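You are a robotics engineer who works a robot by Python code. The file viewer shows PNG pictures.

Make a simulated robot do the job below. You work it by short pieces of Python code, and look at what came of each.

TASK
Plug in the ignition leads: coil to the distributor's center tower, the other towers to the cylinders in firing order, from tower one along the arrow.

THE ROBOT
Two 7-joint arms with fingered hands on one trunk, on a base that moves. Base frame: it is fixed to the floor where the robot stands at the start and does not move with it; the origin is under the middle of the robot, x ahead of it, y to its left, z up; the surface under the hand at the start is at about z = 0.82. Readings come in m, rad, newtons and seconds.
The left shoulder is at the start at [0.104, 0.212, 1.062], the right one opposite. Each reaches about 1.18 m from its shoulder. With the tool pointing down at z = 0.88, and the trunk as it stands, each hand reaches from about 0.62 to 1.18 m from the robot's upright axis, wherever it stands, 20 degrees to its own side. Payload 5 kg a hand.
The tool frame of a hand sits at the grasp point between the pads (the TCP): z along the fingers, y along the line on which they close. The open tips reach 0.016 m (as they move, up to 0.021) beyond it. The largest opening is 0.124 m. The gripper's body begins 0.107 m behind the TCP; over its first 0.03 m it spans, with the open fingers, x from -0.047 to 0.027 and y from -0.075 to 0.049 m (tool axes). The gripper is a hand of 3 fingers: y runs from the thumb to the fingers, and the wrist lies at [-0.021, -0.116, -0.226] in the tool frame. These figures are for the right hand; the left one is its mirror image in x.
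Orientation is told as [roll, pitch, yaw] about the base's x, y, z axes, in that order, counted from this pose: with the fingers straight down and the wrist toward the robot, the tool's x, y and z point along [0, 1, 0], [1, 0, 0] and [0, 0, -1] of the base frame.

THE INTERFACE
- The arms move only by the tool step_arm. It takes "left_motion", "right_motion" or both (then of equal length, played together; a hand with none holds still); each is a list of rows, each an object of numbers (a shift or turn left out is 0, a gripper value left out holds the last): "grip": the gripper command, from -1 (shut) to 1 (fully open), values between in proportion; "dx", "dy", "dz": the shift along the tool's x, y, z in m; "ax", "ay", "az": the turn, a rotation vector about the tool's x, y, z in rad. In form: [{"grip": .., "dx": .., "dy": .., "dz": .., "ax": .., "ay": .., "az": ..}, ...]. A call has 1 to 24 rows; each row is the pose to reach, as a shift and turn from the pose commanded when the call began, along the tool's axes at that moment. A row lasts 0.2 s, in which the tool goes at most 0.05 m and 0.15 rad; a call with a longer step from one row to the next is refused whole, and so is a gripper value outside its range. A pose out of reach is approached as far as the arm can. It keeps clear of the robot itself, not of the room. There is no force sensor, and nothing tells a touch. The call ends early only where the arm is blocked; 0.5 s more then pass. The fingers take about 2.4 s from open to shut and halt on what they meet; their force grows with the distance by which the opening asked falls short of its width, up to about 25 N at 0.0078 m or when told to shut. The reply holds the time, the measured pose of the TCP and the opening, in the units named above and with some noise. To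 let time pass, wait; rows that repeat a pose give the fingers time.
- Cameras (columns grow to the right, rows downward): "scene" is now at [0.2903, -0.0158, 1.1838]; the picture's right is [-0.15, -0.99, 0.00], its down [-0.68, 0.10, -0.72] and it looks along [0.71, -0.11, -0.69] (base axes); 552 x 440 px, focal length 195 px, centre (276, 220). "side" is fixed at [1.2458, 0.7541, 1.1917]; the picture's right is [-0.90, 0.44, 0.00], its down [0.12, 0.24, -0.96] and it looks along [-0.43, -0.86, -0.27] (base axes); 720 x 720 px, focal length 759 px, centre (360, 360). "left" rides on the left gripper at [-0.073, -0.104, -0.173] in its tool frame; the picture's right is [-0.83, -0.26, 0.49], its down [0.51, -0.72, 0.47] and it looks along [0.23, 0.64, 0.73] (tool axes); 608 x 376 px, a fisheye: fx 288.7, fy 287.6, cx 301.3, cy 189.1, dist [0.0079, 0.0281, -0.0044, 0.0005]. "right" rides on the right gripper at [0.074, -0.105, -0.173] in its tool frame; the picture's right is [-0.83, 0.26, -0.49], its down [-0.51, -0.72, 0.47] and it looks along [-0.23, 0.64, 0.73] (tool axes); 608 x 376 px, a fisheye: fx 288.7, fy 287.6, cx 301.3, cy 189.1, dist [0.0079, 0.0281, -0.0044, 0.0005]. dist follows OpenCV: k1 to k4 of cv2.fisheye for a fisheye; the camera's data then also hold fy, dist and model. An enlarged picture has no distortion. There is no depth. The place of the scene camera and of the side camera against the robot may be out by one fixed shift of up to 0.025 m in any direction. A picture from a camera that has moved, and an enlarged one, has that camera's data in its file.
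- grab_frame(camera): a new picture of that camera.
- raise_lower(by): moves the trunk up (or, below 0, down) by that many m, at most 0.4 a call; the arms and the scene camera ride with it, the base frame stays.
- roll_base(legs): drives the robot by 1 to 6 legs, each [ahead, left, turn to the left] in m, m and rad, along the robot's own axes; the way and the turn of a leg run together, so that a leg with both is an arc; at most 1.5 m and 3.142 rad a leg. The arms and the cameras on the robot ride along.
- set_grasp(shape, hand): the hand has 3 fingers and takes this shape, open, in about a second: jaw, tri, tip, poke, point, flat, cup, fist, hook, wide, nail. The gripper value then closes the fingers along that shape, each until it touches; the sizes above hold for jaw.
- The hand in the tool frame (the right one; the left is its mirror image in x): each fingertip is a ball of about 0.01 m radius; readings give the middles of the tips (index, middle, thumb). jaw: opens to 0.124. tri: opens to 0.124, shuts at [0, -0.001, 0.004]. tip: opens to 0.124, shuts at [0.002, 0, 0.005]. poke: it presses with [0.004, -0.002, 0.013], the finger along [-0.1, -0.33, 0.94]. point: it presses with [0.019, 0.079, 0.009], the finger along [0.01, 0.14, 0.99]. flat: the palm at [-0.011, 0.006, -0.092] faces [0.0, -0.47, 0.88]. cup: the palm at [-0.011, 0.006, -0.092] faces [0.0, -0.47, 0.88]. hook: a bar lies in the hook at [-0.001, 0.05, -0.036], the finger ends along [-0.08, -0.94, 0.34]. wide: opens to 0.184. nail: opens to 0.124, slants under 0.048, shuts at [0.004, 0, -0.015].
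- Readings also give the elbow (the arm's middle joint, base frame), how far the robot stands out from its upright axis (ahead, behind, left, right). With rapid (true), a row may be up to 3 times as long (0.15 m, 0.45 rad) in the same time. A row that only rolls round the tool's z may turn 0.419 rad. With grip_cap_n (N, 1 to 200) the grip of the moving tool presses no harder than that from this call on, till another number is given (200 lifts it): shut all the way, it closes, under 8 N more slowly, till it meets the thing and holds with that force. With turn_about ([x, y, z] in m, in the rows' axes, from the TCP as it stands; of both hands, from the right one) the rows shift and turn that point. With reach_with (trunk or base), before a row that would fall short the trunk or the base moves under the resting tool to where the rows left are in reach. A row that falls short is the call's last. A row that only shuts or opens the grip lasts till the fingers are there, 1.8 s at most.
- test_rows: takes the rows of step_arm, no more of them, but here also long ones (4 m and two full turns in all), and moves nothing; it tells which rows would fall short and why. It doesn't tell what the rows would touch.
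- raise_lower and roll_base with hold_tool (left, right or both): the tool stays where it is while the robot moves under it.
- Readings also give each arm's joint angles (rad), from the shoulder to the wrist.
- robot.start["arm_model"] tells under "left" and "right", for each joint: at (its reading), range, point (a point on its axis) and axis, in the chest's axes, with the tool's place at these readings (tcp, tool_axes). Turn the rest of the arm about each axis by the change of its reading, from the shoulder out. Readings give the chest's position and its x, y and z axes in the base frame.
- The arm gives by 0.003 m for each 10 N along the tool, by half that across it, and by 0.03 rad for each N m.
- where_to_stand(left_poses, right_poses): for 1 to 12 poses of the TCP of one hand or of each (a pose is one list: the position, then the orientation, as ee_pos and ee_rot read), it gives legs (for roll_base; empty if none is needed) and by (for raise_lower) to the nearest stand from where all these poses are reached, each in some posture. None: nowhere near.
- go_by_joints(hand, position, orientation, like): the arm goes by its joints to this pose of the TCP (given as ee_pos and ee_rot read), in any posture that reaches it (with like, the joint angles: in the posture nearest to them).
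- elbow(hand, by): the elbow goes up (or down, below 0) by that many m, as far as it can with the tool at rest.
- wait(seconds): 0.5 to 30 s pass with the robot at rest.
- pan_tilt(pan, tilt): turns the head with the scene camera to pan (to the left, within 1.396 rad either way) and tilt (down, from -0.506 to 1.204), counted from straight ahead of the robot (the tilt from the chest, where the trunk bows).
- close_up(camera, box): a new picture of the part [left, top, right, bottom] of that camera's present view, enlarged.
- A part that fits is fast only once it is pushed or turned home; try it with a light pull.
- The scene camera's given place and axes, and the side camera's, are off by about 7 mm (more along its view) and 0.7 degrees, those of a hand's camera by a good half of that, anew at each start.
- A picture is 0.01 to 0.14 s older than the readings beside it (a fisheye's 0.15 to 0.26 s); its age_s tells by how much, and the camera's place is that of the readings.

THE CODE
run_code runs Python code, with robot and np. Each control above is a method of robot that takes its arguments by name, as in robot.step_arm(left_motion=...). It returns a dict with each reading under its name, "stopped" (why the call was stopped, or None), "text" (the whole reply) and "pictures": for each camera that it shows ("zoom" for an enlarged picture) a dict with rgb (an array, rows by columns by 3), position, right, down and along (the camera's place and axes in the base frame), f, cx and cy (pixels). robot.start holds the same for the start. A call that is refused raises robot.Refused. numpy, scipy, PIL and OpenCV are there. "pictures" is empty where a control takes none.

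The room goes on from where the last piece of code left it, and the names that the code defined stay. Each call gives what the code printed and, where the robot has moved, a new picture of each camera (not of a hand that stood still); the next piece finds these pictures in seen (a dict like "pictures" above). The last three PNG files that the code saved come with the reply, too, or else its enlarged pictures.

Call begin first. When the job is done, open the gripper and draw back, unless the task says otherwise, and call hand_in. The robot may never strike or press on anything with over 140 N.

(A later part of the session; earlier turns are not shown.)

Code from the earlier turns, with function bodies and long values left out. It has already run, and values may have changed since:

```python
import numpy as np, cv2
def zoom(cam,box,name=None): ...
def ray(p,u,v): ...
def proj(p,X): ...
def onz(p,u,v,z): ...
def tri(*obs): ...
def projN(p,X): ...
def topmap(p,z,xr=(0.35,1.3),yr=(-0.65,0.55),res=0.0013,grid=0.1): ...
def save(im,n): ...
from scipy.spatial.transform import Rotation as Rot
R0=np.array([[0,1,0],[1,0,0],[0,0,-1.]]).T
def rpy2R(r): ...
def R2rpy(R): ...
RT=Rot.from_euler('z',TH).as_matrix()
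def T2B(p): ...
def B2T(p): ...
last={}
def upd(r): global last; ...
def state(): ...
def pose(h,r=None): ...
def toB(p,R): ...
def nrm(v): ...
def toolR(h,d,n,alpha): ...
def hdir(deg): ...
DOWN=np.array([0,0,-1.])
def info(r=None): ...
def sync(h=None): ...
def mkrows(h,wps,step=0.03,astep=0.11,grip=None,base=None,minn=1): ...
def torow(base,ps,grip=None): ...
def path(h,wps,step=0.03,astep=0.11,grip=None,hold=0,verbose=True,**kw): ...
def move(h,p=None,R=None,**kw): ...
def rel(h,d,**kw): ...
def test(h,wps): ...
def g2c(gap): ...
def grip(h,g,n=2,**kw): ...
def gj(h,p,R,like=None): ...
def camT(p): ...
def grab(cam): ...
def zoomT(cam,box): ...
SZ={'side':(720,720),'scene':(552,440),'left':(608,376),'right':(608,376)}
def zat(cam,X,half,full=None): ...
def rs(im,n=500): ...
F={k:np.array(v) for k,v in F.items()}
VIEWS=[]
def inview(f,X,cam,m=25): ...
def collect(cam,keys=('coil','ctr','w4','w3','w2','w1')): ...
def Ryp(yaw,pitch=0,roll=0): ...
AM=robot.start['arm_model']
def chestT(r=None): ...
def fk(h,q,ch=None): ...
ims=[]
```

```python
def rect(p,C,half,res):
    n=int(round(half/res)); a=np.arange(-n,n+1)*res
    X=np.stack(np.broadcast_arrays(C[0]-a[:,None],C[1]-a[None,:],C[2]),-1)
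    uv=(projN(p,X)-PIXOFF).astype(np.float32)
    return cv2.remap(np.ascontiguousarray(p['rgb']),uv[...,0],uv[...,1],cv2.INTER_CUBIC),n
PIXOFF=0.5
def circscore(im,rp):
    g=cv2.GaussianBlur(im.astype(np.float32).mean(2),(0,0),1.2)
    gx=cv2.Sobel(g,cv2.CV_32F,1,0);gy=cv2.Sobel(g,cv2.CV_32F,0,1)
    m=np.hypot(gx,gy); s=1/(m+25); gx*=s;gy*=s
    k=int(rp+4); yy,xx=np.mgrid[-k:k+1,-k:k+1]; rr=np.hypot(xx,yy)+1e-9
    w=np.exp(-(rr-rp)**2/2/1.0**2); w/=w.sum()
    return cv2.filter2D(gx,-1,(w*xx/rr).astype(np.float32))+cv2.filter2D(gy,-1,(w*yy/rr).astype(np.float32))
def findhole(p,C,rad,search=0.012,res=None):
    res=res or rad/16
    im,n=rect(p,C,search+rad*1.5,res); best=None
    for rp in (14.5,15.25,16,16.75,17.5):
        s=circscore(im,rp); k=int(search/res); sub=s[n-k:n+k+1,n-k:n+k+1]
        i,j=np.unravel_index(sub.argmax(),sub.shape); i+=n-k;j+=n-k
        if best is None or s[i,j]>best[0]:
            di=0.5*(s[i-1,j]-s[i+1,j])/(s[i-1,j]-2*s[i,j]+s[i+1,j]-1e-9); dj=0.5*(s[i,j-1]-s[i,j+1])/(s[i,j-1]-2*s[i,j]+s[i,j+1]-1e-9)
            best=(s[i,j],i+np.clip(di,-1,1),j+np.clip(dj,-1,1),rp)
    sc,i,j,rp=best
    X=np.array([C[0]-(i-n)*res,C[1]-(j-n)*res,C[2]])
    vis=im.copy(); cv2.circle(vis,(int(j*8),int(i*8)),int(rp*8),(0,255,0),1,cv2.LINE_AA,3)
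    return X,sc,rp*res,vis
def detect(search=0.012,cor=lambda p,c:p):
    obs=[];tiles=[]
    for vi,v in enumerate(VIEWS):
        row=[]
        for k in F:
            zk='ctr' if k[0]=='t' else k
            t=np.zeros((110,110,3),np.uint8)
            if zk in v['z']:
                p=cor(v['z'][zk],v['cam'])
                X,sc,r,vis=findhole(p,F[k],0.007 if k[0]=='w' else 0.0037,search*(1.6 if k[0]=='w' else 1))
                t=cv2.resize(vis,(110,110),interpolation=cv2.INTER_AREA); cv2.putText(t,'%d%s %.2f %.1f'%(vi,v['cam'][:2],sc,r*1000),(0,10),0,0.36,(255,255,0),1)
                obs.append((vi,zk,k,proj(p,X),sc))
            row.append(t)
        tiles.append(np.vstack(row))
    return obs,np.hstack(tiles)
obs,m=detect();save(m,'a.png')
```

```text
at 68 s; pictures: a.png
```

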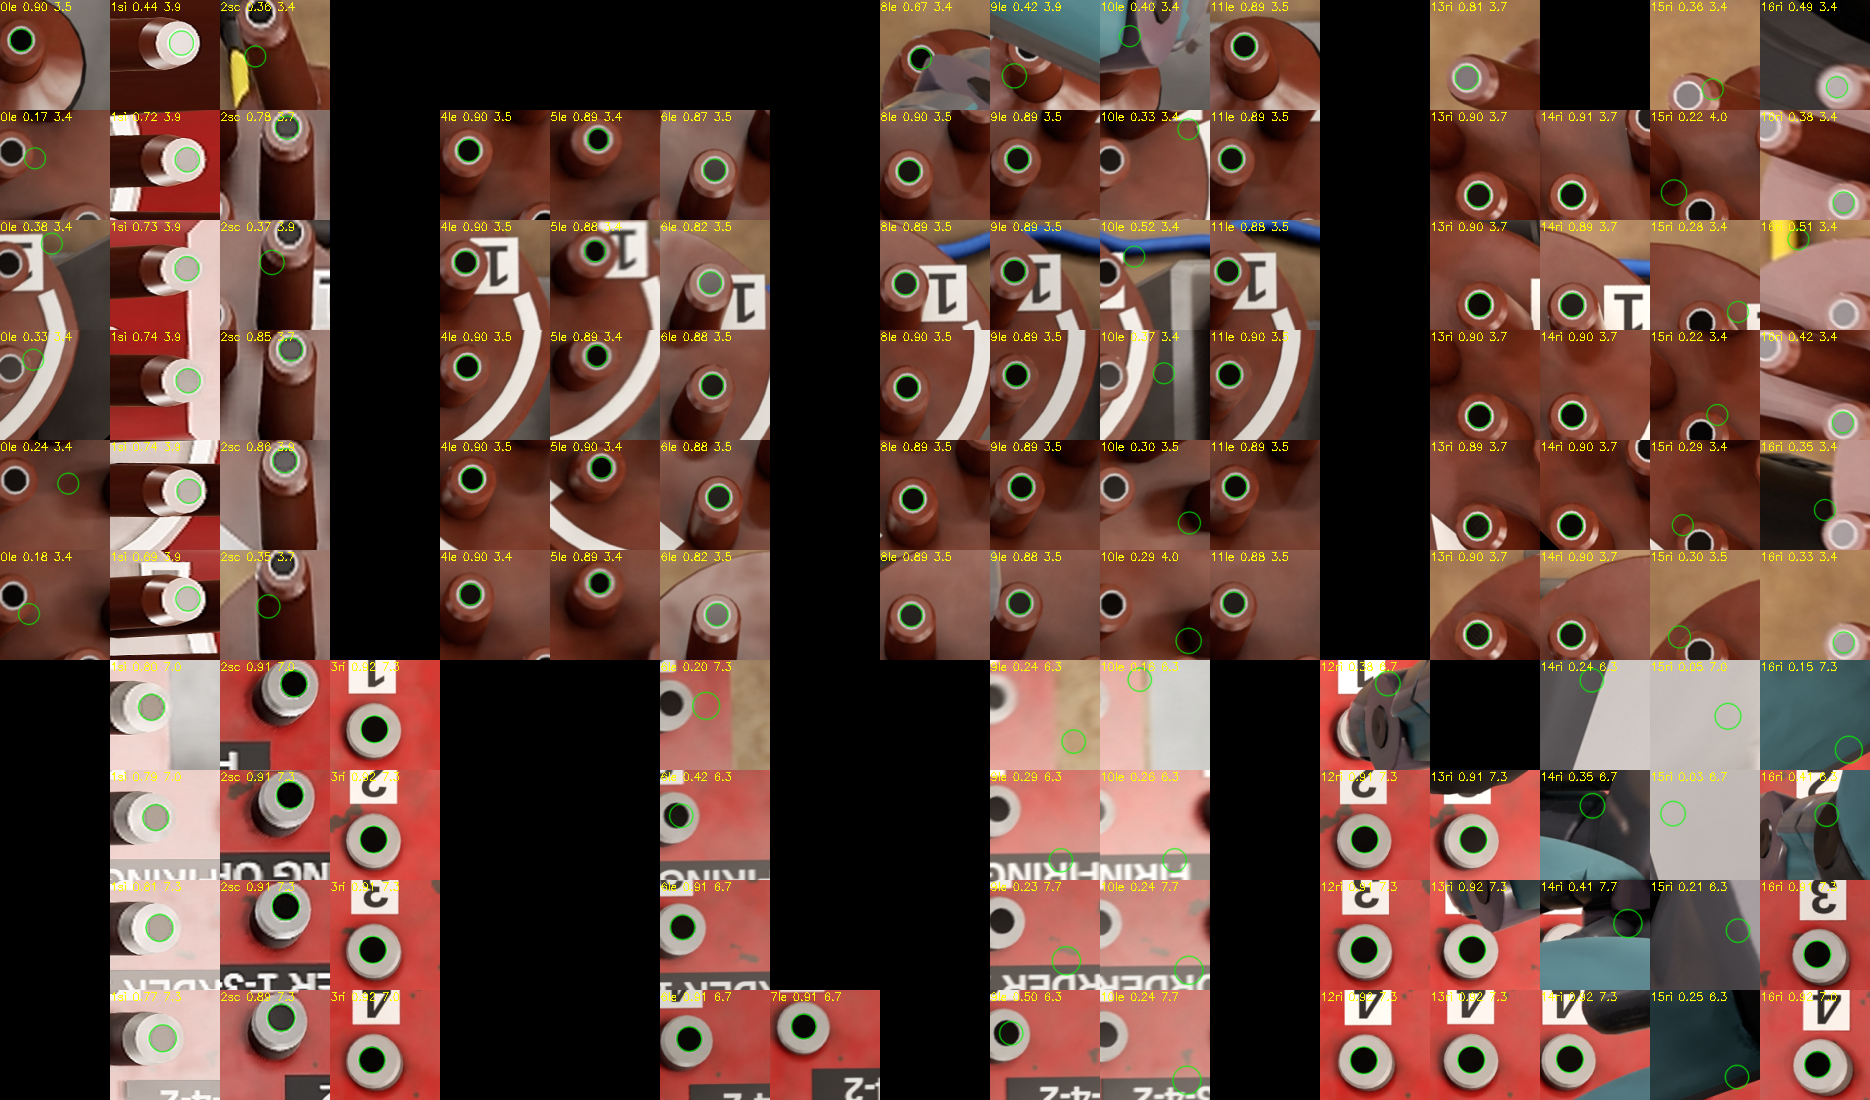

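```python
from scipy.optimize import least_squares
def axes(p): return np.stack([p['right'],p['down'],p['along']],1)
for v in VIEWS:
    for z in v['z'].values(): z['Rc']=axes(v['full'])
CAL={c:np.zeros(6) for c in SZ}
def corr(p,cam,x=None):
    x=CAL[cam] if x is None else x
    Rc=p.get('Rc'); Rc=axes(p) if Rc is None else Rc
    Q=Rot.from_rotvec(Rc@x[3:]).as_matrix()
    q=dict(p); q['position']=p['position']+Rc@x[:3]
    for k in('right','down','along'): q[k]=Q@p[k]
    return q
def bundle(obs,verbose=False):
    cams=list(SZ);keys=list(F)
    x0=np.concatenate([CAL[c] for c in cams]+[F[k] for k in keys])
    hv=[i for i,v in enumerate(VIEWS) if v['cam'] in('left','right')]
    def res(x):
        out=[]
        for vi,zk,k,uv,sc in obs:
            v=VIEWS[vi];c=v['cam'];i=cams.index(c)
            p=corr(v['z'][zk],c,x[6*i:6*i+6]); X=x[24+3*keys.index(k):][:3]
            out.append((proj(p,X)-uv)/p['f']*((X-p['position'])@p['along'])*1000)
        pri=np.concatenate([x[6*i:6*i+6]/np.array([0.02]*3+[0.02]*3)*0.1 for i in range(4)])
        return np.concatenate(out+[pri])
    s=least_squares(res,x0,loss='soft_l1',f_scale=0.5,x_scale=0.001)
    for i,c in enumerate(cams): CAL[c]=s.x[6*i:6*i+6]; print(c,(CAL[c][:3]*1000).round(1),np.degrees(CAL[c][3:]).round(2))
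    for i,k in enumerate(keys): F[k]=s.x[24+3*i:27+3*i]; print(k,F[k])
    r=s.fun[:-24].reshape(-1,2)
    for vi in range(len(VIEWS)):
        m=[i for i,o in enumerate(obs) if o[0]==vi]
        if m: print(vi,VIEWS[vi]['cam'],len(m),'mean',r[m].mean(0).round(2),'rms',np.sqrt((r[m]**2).mean()).round(2))
good=[o for o in obs if o[4]>0.7]
bundle(good)
obs,m=detect(0.005,corr);save(m,'a.png')
bundle([o for o in obs if o[4]>0.68])
```

```text
side [-0.7  8.8 -7.7] [-0.38  0.03 -0.26]
scene [-9.1 11.1 12.1] [-0.5   0.4   0.67]
left [-0.9 -3.4 -9.1] [-0.53  0.5   0.68]
right [-2.3 -1.9 16.2] [-0.15  0.13  0.01]
coil [0.7329 0.6675 0.9803]
ctr [0.7329 0.5085 0.981 ]
t1 [0.7584 0.4832 0.9807]
t2 [0.7074 0.483  0.9812]
t3 [0.7074 0.5338 0.9814]
t4 [0.7586 0.534  0.9804]
w1 [0.7344 0.0384 0.9507]
w2 [0.734  0.1287 0.9518]
w3 [0.7336 0.2191 0.9529]
w4 [0.7336 0.309  0.9538]
0 left 1 mean [-0.58 -1.85] rms 1.37
1 side 8 mean [ 0. -0.] rms 0.1
2 scene 7 mean [-0.  0.] rms 0.06
3 right 4 mean [-0.13 -0.03] rms 0.24
4 left 5 mean [-0.14 -0.62] rms 0.53
5 left 5 mean [0.17 1.01] rms 0.75
6 left 7 mean [-0.15 -0.24] rms 0.28
7 left 1 mean [0.7  2.08] rms 1.55
8 left 5 mean [-0.54 -0.94] rms 0.8
9 left 5 mean [0.55 2.19] rms 1.61
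11 left 6 mean [0.12 0.11] rms 0.22
12 right 3 mean [-0.76 -0.25] rms 0.62
13 right 9 mean [0.42 0.22] rms 0.48
14 right 6 mean [-0.33 -0.08] rms 0.29
16 right 2 mean [ 1.46 -0.36] rms 1.08
side [ 1.9 11.8 -7.2] [-0.15 -0.12 -0.18]
scene [-7.8 12.8 11. ] [-0.33  0.24  0.41]
left [  2.6  -1.  -10.9] [-0.16 -0.12  0.63]
right [ 1.2 -0.9 15.8] [ 0.12 -0.28  0.09]
coil [0.7317 0.6679 0.9829]
ctr [0.7325 0.5087 0.9812]
t1 [0.7581 0.4835 0.981 ]
t2 [0.7072 0.4831 0.9813]
t3 [0.7069 0.5339 0.9815]
t4 [0.7579 0.5343 0.9812]
w1 [0.7352 0.0394 0.9528]
w2 [0.7345 0.1294 0.9535]
w3 [0.734  0.2194 0.9544]
w4 [0.7336 0.3093 0.9551]
0 left 6 mean [-1.39 -0.73] rms 1.18
1 side 8 mean [ 0. -0.] rms 0.08
2 scene 10 mean [-0. -0.] rms 0.11
3 right 4 mean [ 0.35 -0.09] rms 0.33
4 left 5 mean [-0.05 -0.5 ] rms 0.38
5 left 5 mean [0.28 1.47] rms 1.07
6 left 9 mean [ 0.02 -0.34] rms 0.45
7 left 1 mean [0.28 1.78] rms 1.27
8 left 5 mean [-0.74 -0.71] rms 0.73
9 left 7 mean [0.2  2.15] rms 1.62
10 left 8 mean [0.14 0.09] rms 0.31
11 left 6 mean [0.48 0.31] rms 0.44
12 right 3 mean [-1.1  -0.62] rms 0.9
13 right 9 mean [0.25 0.82] rms 0.68
14 right 6 mean [-1.51  0.56] rms 1.16
15 right 5 mean [ 3.06 -3.38] rms 3.23
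16 right 7 mean [-0.17 -0.33] rms 0.3
at 68 s; pictures: a.png
```

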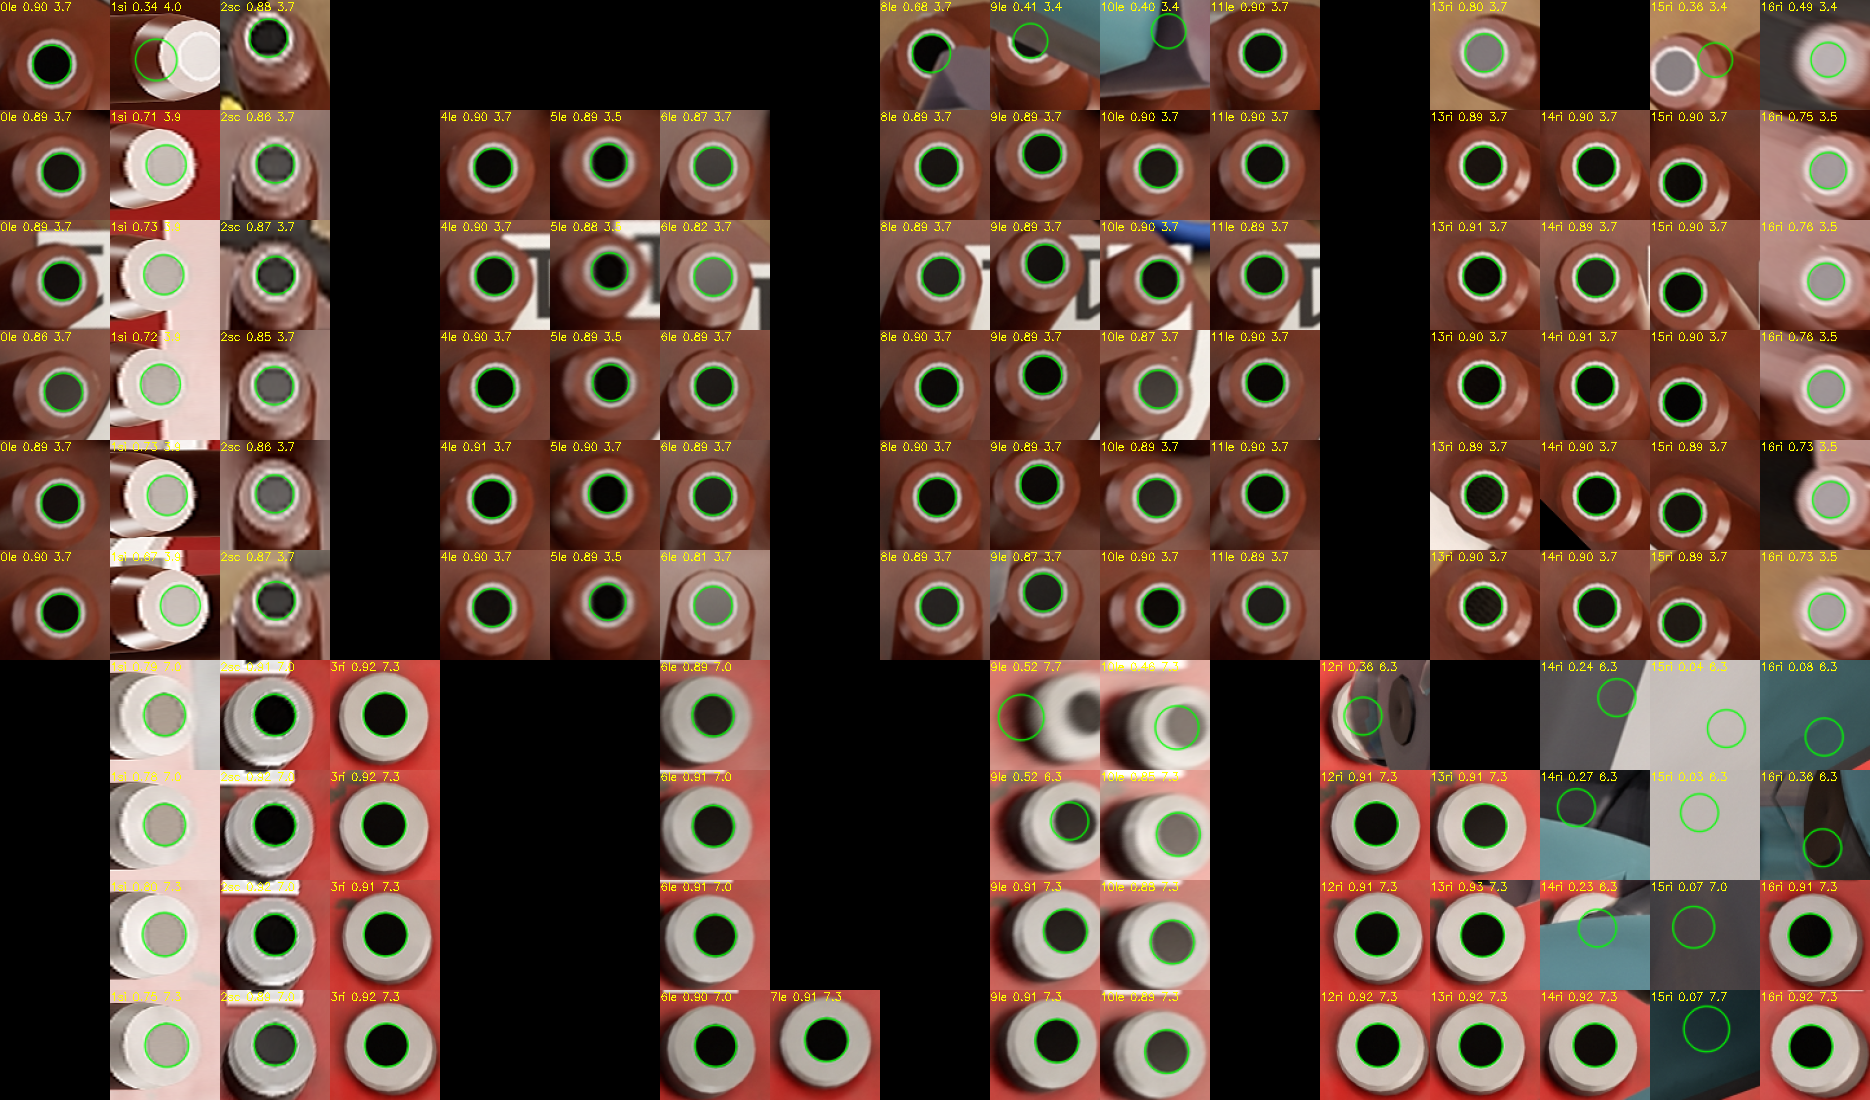

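```python
for i,v in enumerate(VIEWS):
    h=v['cam']
    s=''
    if h in('left','right'):
        p,R=pose(h,v['state']); s=str((R.T@(v['full']['position']-p)).round(4))+str(Rot.from_matrix(R.T@axes(v['full'])).as_rotvec().round(4))
    print(i,h,v['full']['age_s'],s,[((z['position']-v['full']['position'])*1000).round(1).tolist() for z in v['z'].values()][:3],[z['age_s'] for z in v['z'].values()][:3])
for i in range(3):
    state(); f=grab('right'); z=zat('right',F['w4'],40,f); z['Rc']=axes(f)
    X,sc,r,_=findhole(corr(z,'right'),F['w4'],0.007,0.006); print(f['position'],pose('right')[0],X-F['w4'],sc)
```

```text
0 left 0.17 [-0.072  -0.1053 -0.1742][-0.5525 -0.8541 -2.516 ] [[0.0, 0.0, 0.0], [0.0, 0.0, 0.0]] [0.17, 0.17]
1 side 0.075  [[0.0, 0.0, 0.0], [0.0, 0.0, 0.0], [0.0, 0.0, 0.0]] [0.075, 0.075, 0.075]
2 scene 0.05  [[0.0, 0.0, 0.0], [0.0, 0.0, 0.0], [0.0, 0.0, 0.0]] [0.05, 0.05, 0.05]
3 right 0.211 [ 0.0738 -0.1053 -0.1734][-0.5547  0.853   2.5157] [[0.0, 0.0, 0.0], [0.0, 0.0, 0.0], [0.0, 0.0, 0.0]] [0.211, 0.211, 0.211]
4 left 0.174 [-0.0731 -0.1047 -0.1747][-0.5536 -0.8518 -2.519 ] [[0.0, 0.0, 0.0]] [0.174]
5 left 0.181 [-0.0738 -0.1032 -0.1725][-0.5556 -0.8523 -2.5166] [[0.0, 0.0, 0.0]] [0.181]
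6 left 0.19 [-0.072  -0.1053 -0.1731][-0.5521 -0.8529 -2.5186] [[0.0, 0.0, 0.0], [0.0, 0.0, 0.0], [0.0, 0.0, 0.0]] [0.19, 0.19, 0.19]
7 left 0.202 [-0.073  -0.1031 -0.1723][-0.5538 -0.8526 -2.5155] [[0.0, 0.0, 0.0]] [0.202]
8 left 0.196 [-0.0743 -0.1057 -0.174 ][-0.5564 -0.8527 -2.5182] [[0.0, 0.0, 0.0], [0.0, 0.0, 0.0]] [0.196, 0.196]
9 left 0.19 [-0.0753 -0.1052 -0.174 ][-0.5576 -0.8541 -2.5159] [[0.0, 0.0, 0.0], [0.0, 0.0, 0.0], [0.0, 0.0, 0.0]] [0.19, 0.19, 0.19]
10 left 0.179 [-0.0738 -0.1046 -0.1735][-0.5554 -0.8497 -2.5188] [[0.0, 0.0, 0.0], [0.0, 0.0, 0.0], [0.0, 0.0, 0.0]] [0.179, 0.179, 0.179]
11 left 0.174 [-0.0729 -0.1037 -0.1714][-0.5552 -0.8532 -2.5147] [[0.0, 0.0, 0.0], [0.0, 0.0, 0.0]] [0.174, 0.174]
12 right 0.23 [ 0.0733 -0.1039 -0.1722][-0.5557  0.854   2.5148] [[0.0, 0.0, 0.0], [0.0, 0.0, 0.0], [0.0, 0.0, 0.0]] [0.23, 0.23, 0.23]
13 right 0.223 [ 0.0737 -0.1049 -0.1743][-0.5541  0.8517  2.5181] [[0.0, 0.0, 0.0], [0.0, 0.0, 0.0], [0.0, 0.0, 0.0]] [0.223, 0.223, 0.223]
14 right 0.221 [ 0.0737 -0.1043 -0.1719][-0.5586  0.8558  2.5134] [[0.0, 0.0, 0.0], [0.0, 0.0, 0.0], [0.0, 0.0, 0.0]] [0.221, 0.221, 0.221]
15 right 0.23 [ 0.0739 -0.1073 -0.173 ][-0.5528  0.8525  2.5171] [[0.0, 0.0, 0.0], [0.0, 0.0, 0.0], [0.0, 0.0, 0.0]] [0.23, 0.23, 0.23]
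16 right 0.227 [ 0.0739 -0.1044 -0.1738][-0.5569  0.8524  2.5159] [[0.0, 0.0, 0.0], [0.0, 0.0, 0.0], [0.0, 0.0, 0.0]] [0.227, 0.227, 0.227]
[0.5839 0.0482 1.274 ] [0.7    0.0997 1.0995] [-0.0006  0.0006  0.    ] 0.9179934
[0.584  0.0483 1.274 ] [0.7001 0.0997 1.0995] [-0.0005  0.0006  0.    ] 0.91722035
[0.584  0.0483 1.274 ] [0.7    0.0997 1.0995] [-0.0006  0.0006  0.    ] 0.9222207
at 69 s; pictures: scene, side, 185_zoom.png, 188_zoom.png, 191_zoom.png
```

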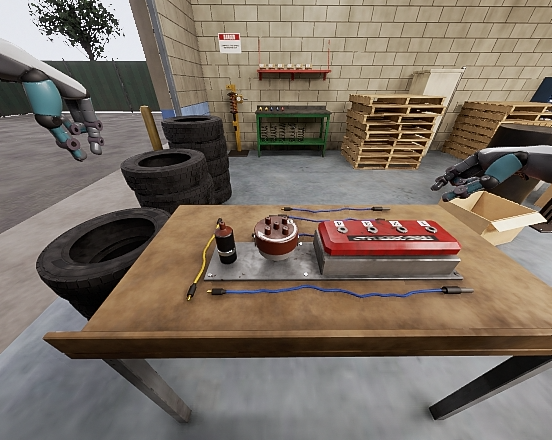

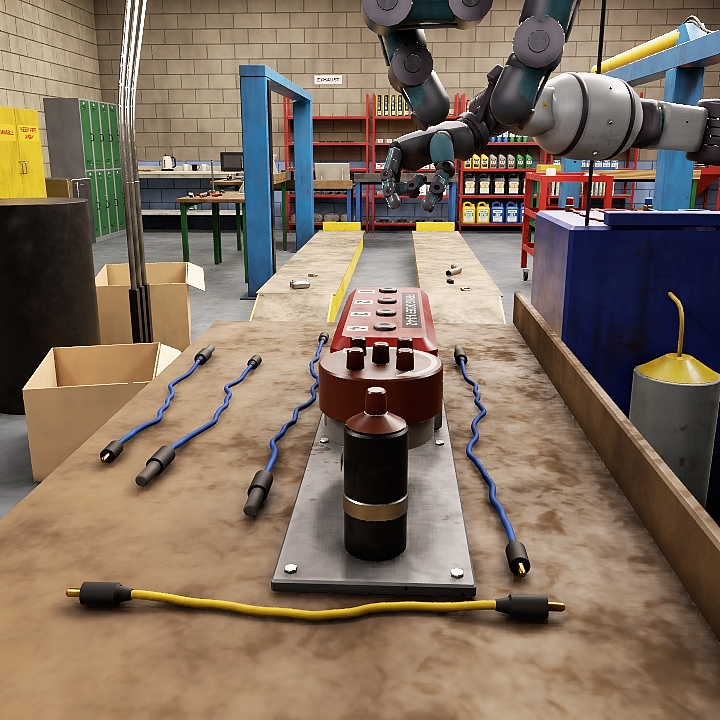

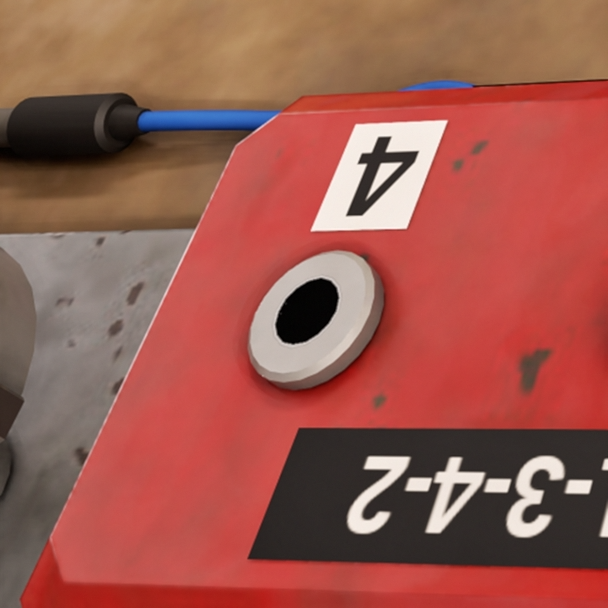

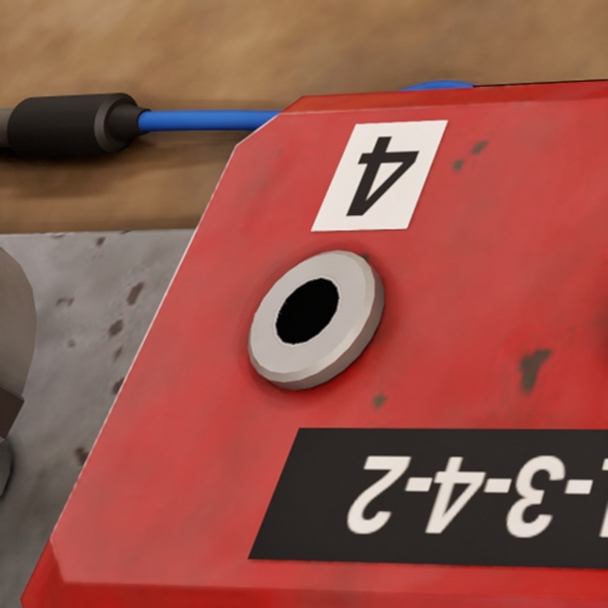

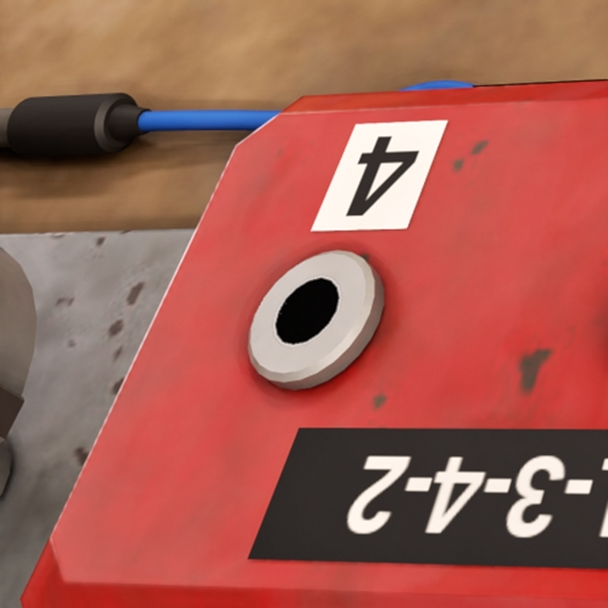

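```python
obs,m=detect(0.008,corr)
good=[o for o in obs if o[4]>0.68]
def Fof(g):
    u0,v0,th,zt,zc,zw,vc,vw,sp,rt,ph=g
    Q=Rot.from_euler('z',th).as_matrix(); O=np.array([u0,v0,0]); D={}
    D['ctr']=O+[0,0,zt]; D['coil']=O+Q@[0,vc,zc]
    for i,a in enumerate([-45,-135,135,45]): D['t%d'%(i+1)]=O+Q@(rt*hdir(a+ph*57.3)+[0,0,zt])
    for i in range(4): D['w%d'%(4-i)]=O+Q@[0,-vw-sp*i,zw]
    return D
g0=np.array([0.7325,0.5087,0,0.981,0.982,0.954,0.16,0.2,0.09,0.036,0])
cams=list(SZ); hv=[i for i,v in enumerate(VIEWS) if v['cam'] in('left','right')]
def res(x):
    D=Fof(x[24:35]);out=[];cache={}
    for vi,zk,k,uv,sc in good:
        v=VIEWS[vi];c=v['cam'];i=cams.index(c)
        if (vi,zk) not in cache:
            xx=x[6*i:6*i+6].copy()
            if vi in hv: xx+=x[35+6*hv.index(vi):][:6]
            cache[vi,zk]=corr(v['z'][zk],c,xx)
        p=cache[vi,zk];X=D[k]
        out.append((proj(p,X)-uv)/p['f']*((X-p['position'])@p['along'])*1000/0.1)
    pri=[x[6*i:6*i+6]/np.array([0.015]*3+[0.012]*3 if i<2 else [0.004,0.004,0.01]+[0.007]*3) for i in range(4)]
    pv=x[35:]/np.tile([0.0009]*3+[0.002]*3,len(hv))
    return np.concatenate(out+pri+[pv])
x0=np.concatenate([CAL[c] for c in cams]+[g0,np.zeros(6*len(hv))])
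s=least_squares(res,x0,loss='soft_l1',f_scale=2,x_scale=0.001,max_nfev=25)
cov=np.linalg.inv(s.jac.T@s.jac);sd=np.sqrt(np.diag(cov))
for i,c in enumerate(cams): CAL[c]=s.x[6*i:6*i+6]; print(c,(CAL[c][:3]*1000).round(1),np.degrees(CAL[c][3:]).round(2),(sd[6*i:6*i+3]*1000).round(1))
print(s.x[24:35],sd[24:35]); F=Fof(s.x[24:35]); print(F)
print(np.sqrt((s.fun[:2*len(good)]**2).mean())*0.1)
print((s.x[35:].reshape(-1,6)*1000).round(1))
```

```text
side [ 2.2 17.7 -7.7] [ 0.3  -0.14 -0.01] [1.5 1.  2.4]
scene [-9.5 14.   9.2] [-0.2   0.36  0.07] [1.1 1.5 1.4]
left [  1.    2.  -11.4] [0.22 0.04 0.38] [0.8 0.7 1.1]
right [ 0.8 -2.3 14.7] [ 0.15 -0.21 -0.13] [0.9 0.8 1.3]
[0.7323 0.5091 0.0051 0.9816 0.9817 0.9567 0.1599 0.1999 0.0899 0.036  0.0002] [0.0008 0.0006 0.0016 0.001  0.001  0.001  0.0004 0.0004 0.0002 0.0001 0.0005]
{'ctr': array([0.7323, 0.5091, 0.9816]), 'coil': array([0.7315, 0.669 , 0.9817]), 't1': array([0.7579, 0.4837, 0.9816]), 't2': array([0.707 , 0.4835, 0.9816]), 't3': array([0.7068, 0.5344, 0.9816]), 't4': array([0.7577, 0.5346, 0.9816]), 'w4': array([0.7334, 0.3092, 0.9567]), 'w3': array([0.7338, 0.2193, 0.9567]), 'w2': array([0.7343, 0.1293, 0.9567]), 'w1': array([0.7347, 0.0394, 0.9567])}
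0.026145627670486022
[[ 0.4 -0.4  1.7  0.6 -1.3  0.2]
 [ 0.3 -0.  -0.1 -0.2  0.8  0.2]
 [ 0.8 -0.5  1.   0.7 -0.  -0.3]
 [-0.1  0.1 -0.6 -0.2  0.4  0.5]
 [-0.1 -0.9 -0.3  0.4 -0.6  0.5]
 [ 0.2  0.1 -0.3 -0.4  0.5 -0. ]
 [-0.7 -0.7  0.1  1.1 -0.2 -0.1]
 [ 0.7  1.3  0.2 -1.4 -0.3  1.1]
 [-0.6  0.6 -0.2  0.3  1.5  0.1]
 [-0.5  0.6 -1.2 -1.   0.1 -1.6]
 [-0.2 -0.3 -0.3 -0.1 -0.2  1.3]
 [ 0.7  1.2 -0.1 -0.4  0.1 -0.9]
 [-0.8  0.1 -1.5 -1.4 -1.3  1.5]
 [ 1.  -1.   1.6  1.8  1.4 -1.8]
 [-0.9 -0.   0.5  0.6 -1.1 -0.5]]
at 69 s; pictures: none, as the robot has not moved
```

```python
def cgrab(cam):
    f=grab(cam); f['Rc']=axes(f); q=corr(f,cam); q['cam']=cam; return q
def czoom(cam,X,half=None,f=None,rad=None):
    f=f or cgrab(cam); X=np.array(X,float)
    if half is None: half=max(SZ[cam][0]/12,f['f']*rad/np.linalg.norm(X-f['position']))
    z=zat(cam,X,half,f); z['Rc']=f['Rc']; q=corr(z,cam); q['cam']=cam; return q
Yn=np.array([0.59,0.725,0.829]);Yf=np.array([0.96,0.765,0.829])
a1=czoom('side',Yn,60);a2=czoom('left',Yn,50);a3=czoom('scene',Yn,46)
b1=czoom('side',Yf,60);b2=czoom('left',Yf,50);b3=czoom('scene',Yf,46)
def pad(im,h,w=None):
    o=np.zeros((h,w or im.shape[1],3),np.uint8); o[:im.shape[0],:im.shape[1]]=im; return o
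def show(name,*ps): 
    ims=[p['rgb'] if isinstance(p,dict) else p for p in ps]; h=max(i.shape[0] for i in ims); save(np.hstack([pad(i,h) for i in ims]),name)
show('a.png',a1,a2,a3);show('b.png',b1,b2,b3)
```

```text
at 69 s; pictures: a.png, b.png
```

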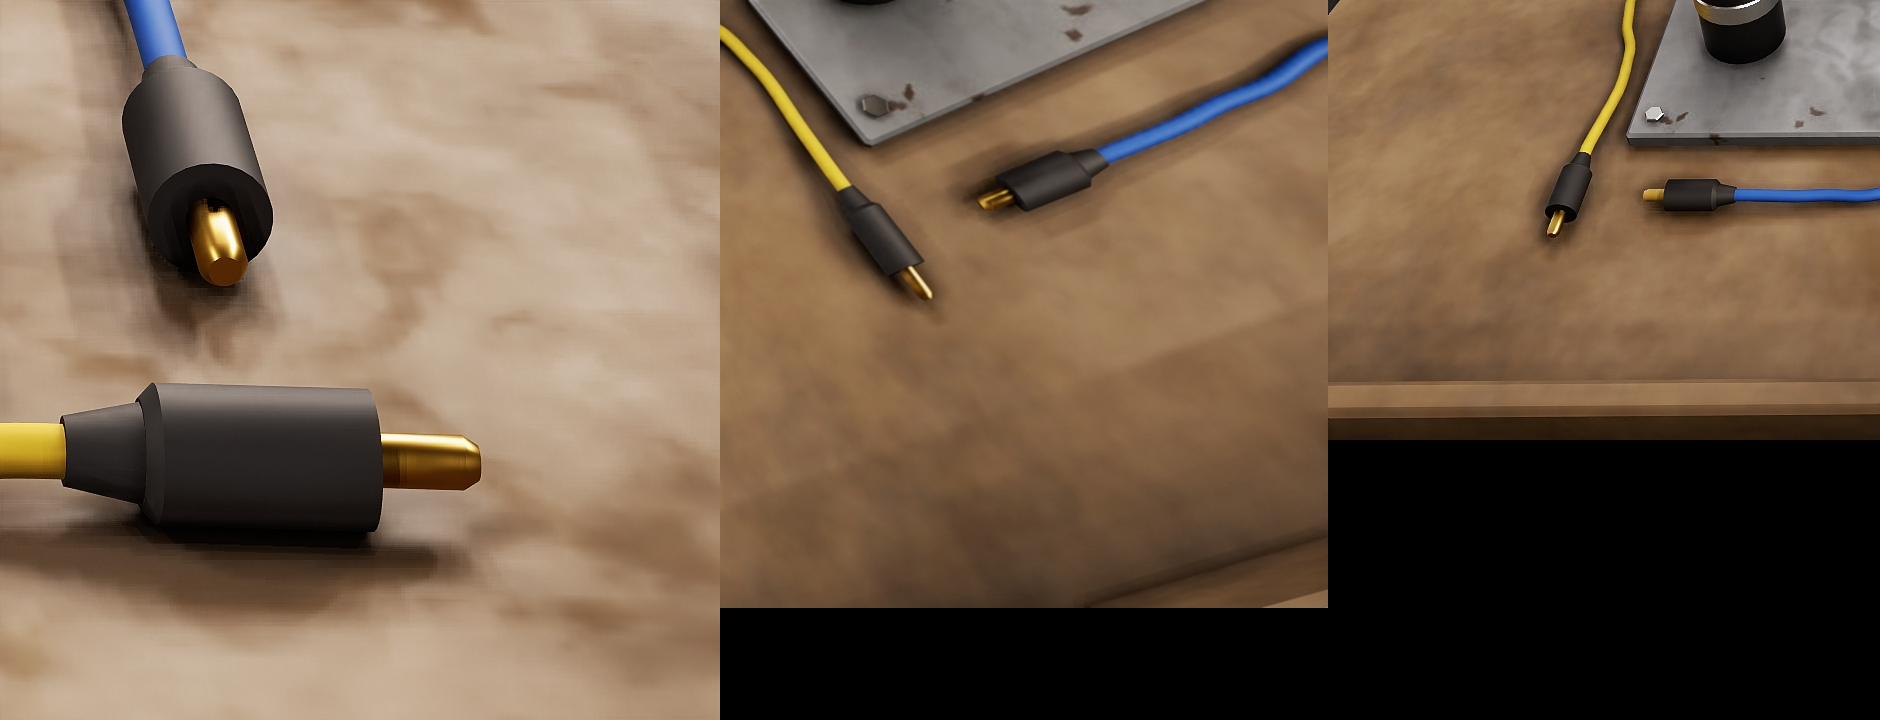

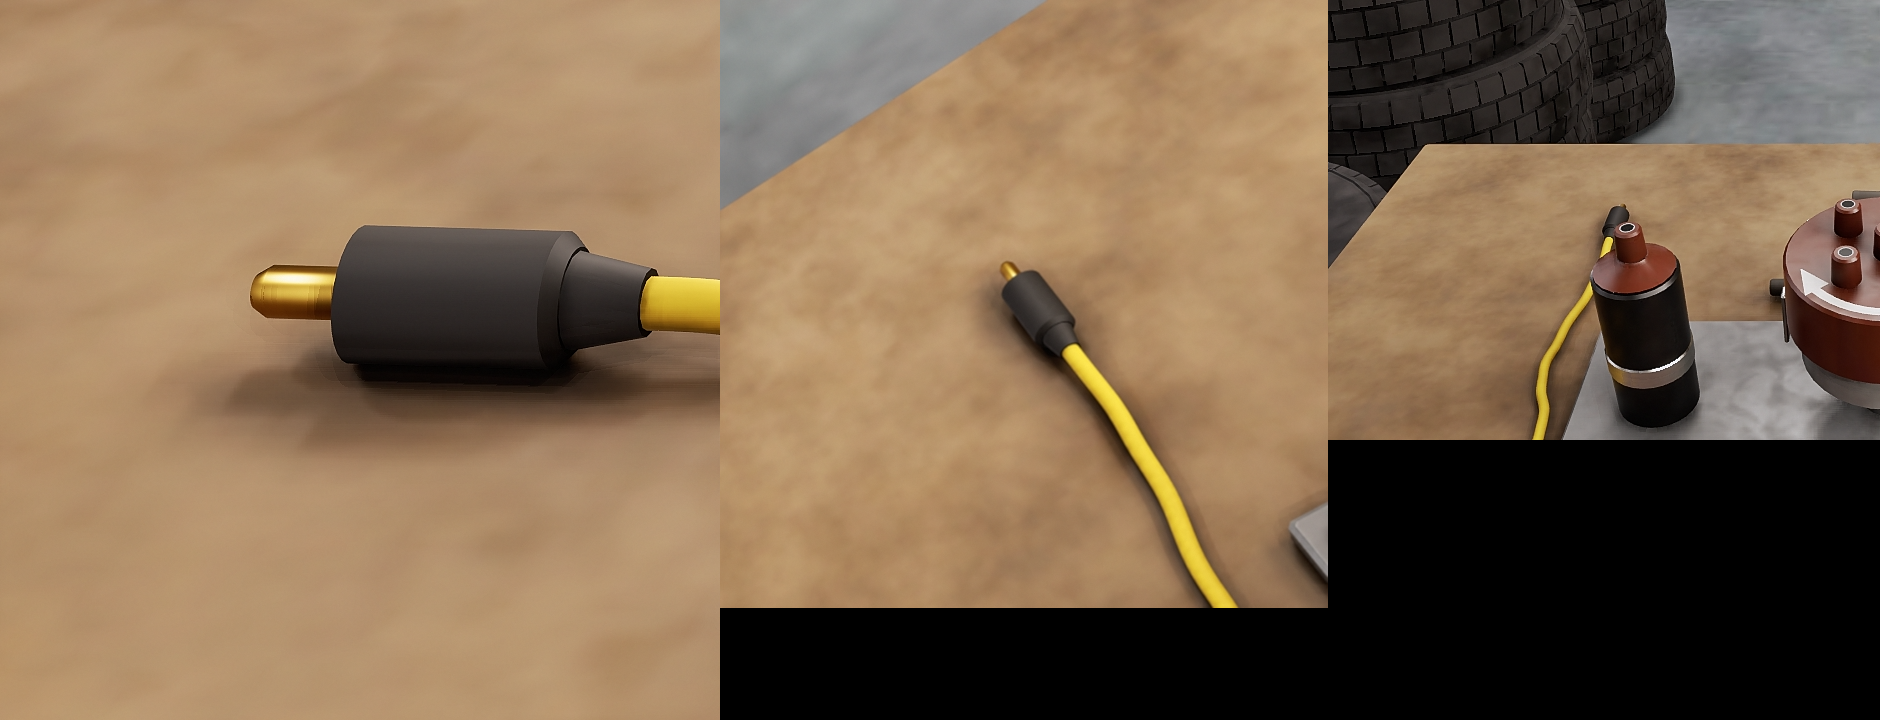

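```python
tipn=tri((a1,478,463),(a2,929-720,296),(a3,1552-1328,234)); tailn=tri((a1,62,451),(a2,844-720,190),(a3,1584-1328,154))
print(tipn,tailn,np.linalg.norm(tipn[0]-tailn[0]))
tipf=tri((b1,254,292),(b2,1006-720,265),(b3,1624-1328,206)); tailf=tri((b1,650,303),(b2,1069-720,349))
print(tipf,tailf,np.linalg.norm(tipf[0]-tailf[0]))
tA=tri((a1,223,271),(a2,982-720,203),(a3,1644-1328,195)); print(tA)
dep=(tipn[0]-a1['position'])@a1['along']; s_=dep/a1['f']*1000
print('mm/px',s_,'dia',143*s_,'pin',55*s_,'pinlen',(478-372)*s_,'body',(372-152)*s_,(372-138)*s_,'taper',(138-62)*s_,'cable',56*s_)
```

```text
(array([0.5797, 0.7495, 0.8307]), array([0.0007, 0.0008, 0.0006])) (array([0.6334, 0.7504, 0.8308]), array([0.0005, 0.001 , 0.001 ])) 0.05371044348399557
(array([0.9799, 0.7514, 0.8296]), array([0.0002, 0.0002, 0.0001])) (array([0.9257, 0.7515, 0.8303]), array([0.0004, 0.0004])) 0.054244656089869794
(array([0.6056, 0.7042, 0.8305]), array([0.0005, 0.0011, 0.0009]))
mm/px 0.13120531726334395 dia 18.762360368658186 pin 7.216292449483917 pinlen 13.907763629914458 body 28.865169797935668 30.702044239622484 taper 9.97160411201414 cable 7.347497766747261
at 69 s; pictures: none, as the robot has not moved
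```

```python
TIPC={'left':np.array([-0.0013,-0.001,0.0047]),'right':np.array([0.001,-0.001,0.0047])}
def tcp_for(h,C,R): return np.array(C,float)-R@TIPC[h]
def arm(h):
    P=fk(h,last[h+'_joint angles'])[2]; print(h,'elbow',P[3].round(3),'wrist',P[5].round(3),'q',last[h+'_joint angles'])
Cg=np.array([0.951,0.7514,0.831]); Rg=toolR('left',[1,0,0],DOWN,45)
print(test('left',[([0.9,0.85,1.1],Rg),(tcp_for('left',Cg+[0,0,0.1],Rg),Rg),(tcp_for('left',Cg,Rg),Rg)]))
Ri=toolR('left',DOWN,hdir(-80),45)
print(test('left',[([0.9,0.85,1.1],Rg),(tcp_for('left',Cg,Rg),Rg),([0.85,0.78,1.05],Rg),([0.74,0.70,1.06],Ri),(F['coil']+[0,0,0.015],Ri)]))
```

```text
every row is in reach
left fingertips at the last pose, as now bent (base frame): [[1.188, 0.169, 0.831], [1.17, 0.205, 0.886], [1.207, 0.202, 0.833]]
every row is in reach
left fingertips at the last pose, as now bent (base frame): [[0.982, 0.211, 0.995], [0.979, 0.27, 1.029], [0.946, 0.226, 0.995]]
at 69 s; pictures: scene, side
```

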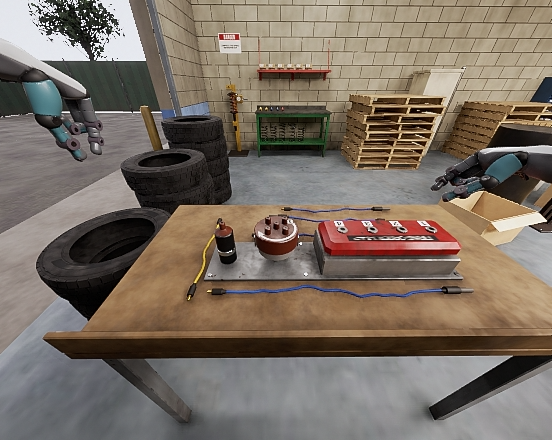

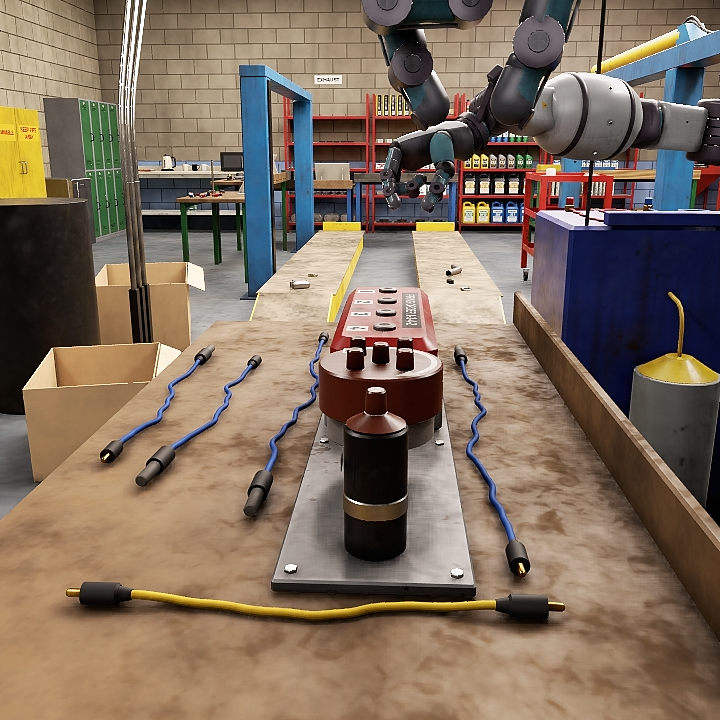

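```python
move('left',[0.92,0.80,1.10],Rg,grip=g2c(0.04)); arm('left')
move('left',tcp_for('left',Cg+[0,0,0.10],Rg),Rg); arm('left'); info()
```

```text
left at [0.9203 0.7999 1.1004] err mm [ 0.3 -0.1  0.4] rot [-0.001  0.001 -0.   ] gap 0.0371
left elbow [0.381 1.087 1.179] wrist [0.778 0.915 1.276] q [2.077, 0.962, -1.311, 1.466, 1.874, -0.88, -1.445]
left at [0.9488 0.7516 0.9364] err mm [0.2 1.2 1.2] rot [-0.001  0.001 -0.   ] gap 0.0371
left elbow [0.405 1.059 1.112] wrist [0.804 0.866 1.111] q [1.888, 0.869, -1.363, 1.419, 1.813, -0.667, -1.508]
left p [0.9488 0.7516 0.9364] z [ 0.706 -0.001 -0.708] x [0.708 0.001 0.706] gap 0.0371 tip elbow [0.406 1.056 1.112] 
   q [1.888, 0.869, -1.363, 1.419, 1.813, -0.667, -1.508] tips [[-0.0013, 0.0287, 0.0059], [0.0133, -0.0036, -0.0571], [0.0, -0.0313, 0.0039]]
right p [0.7001 0.0992 1.1004] z [ 0.125  0.697 -0.706] x [0.122 0.695 0.708] gap 0.0278 tip elbow [ 0.135 -0.184  1.202] 
   q [-0.113, 1.625, 0.766, 1.915, -1.251, 0.709, -2.409] tips [[0.0017, 0.0235, 0.0051], [-0.0127, -0.0031, -0.0563], [0.0003, -0.0259, 0.0041]]
base [-0.0024  0.5001] 0.003 chest [0.062  0.5028 1.1911] trunk [-0.374, 0.19] stopped None t 75.5
at 76 s; pictures: scene, left, side
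```

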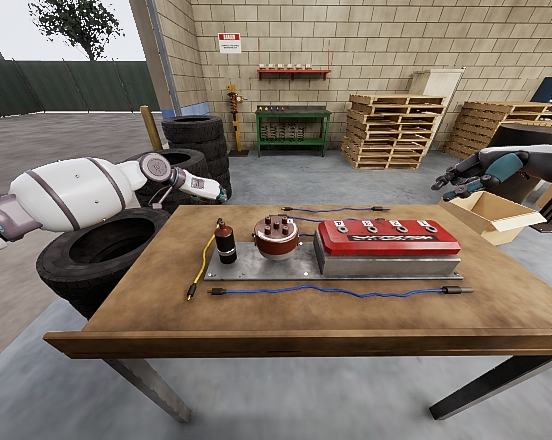

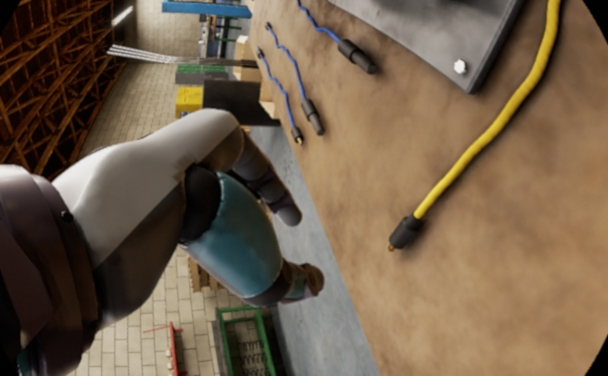

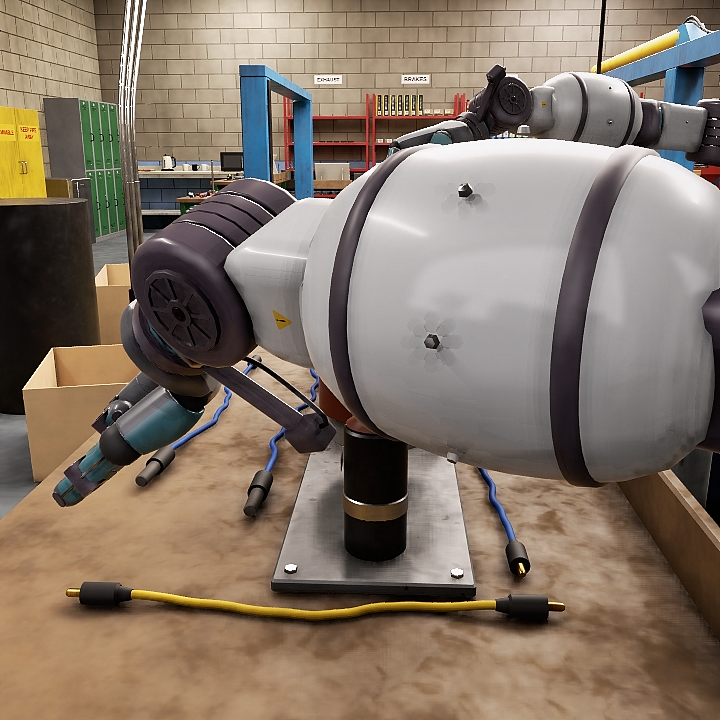

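```python
move('left',tcp_for('left',Cg+[0,0,0.022],Rg),Rg,step=0.02); arm('left')
def mark(p,pts,col=(0,255,0),r=4):
    im=p['rgb'].copy()
    for X in pts:
        uv=proj(p,X)-0.5
        if np.all(np.abs(uv)<5000): cv2.circle(im,(int(uv[0]*8),int(uv[1]*8)),r*8,col,1,cv2.LINE_AA,3)
    return im
def tipsW(h):
    p,R=pose(h); return [p+R@np.array(t) for t in last[h+'_fingertips']]
a=czoom('side',Cg+[0,0,0.01],60);b=czoom('left',Cg+[0,0,0.01],60)
T=tipsW('left');print(T)
show('a.png',mark(a,T+[Cg]),mark(b,T+[Cg]))
```

```text
left at [0.9483 0.7492 0.8587] err mm [-0.3 -1.2  1.5] rot [-0.001  0.001  0.001] gap 0.0371
left elbow [0.406 1.052 1.079] wrist [0.805 0.866 1.033] q [1.805, 0.852, -1.386, 1.381, 1.845, -0.581, -1.6]
[array([0.9515, 0.7205, 0.8536]), array([0.9174, 0.7529, 0.9085]), array([0.951 , 0.7805, 0.8559])]
at 77 s; pictures: scene, left, side, a.png
```

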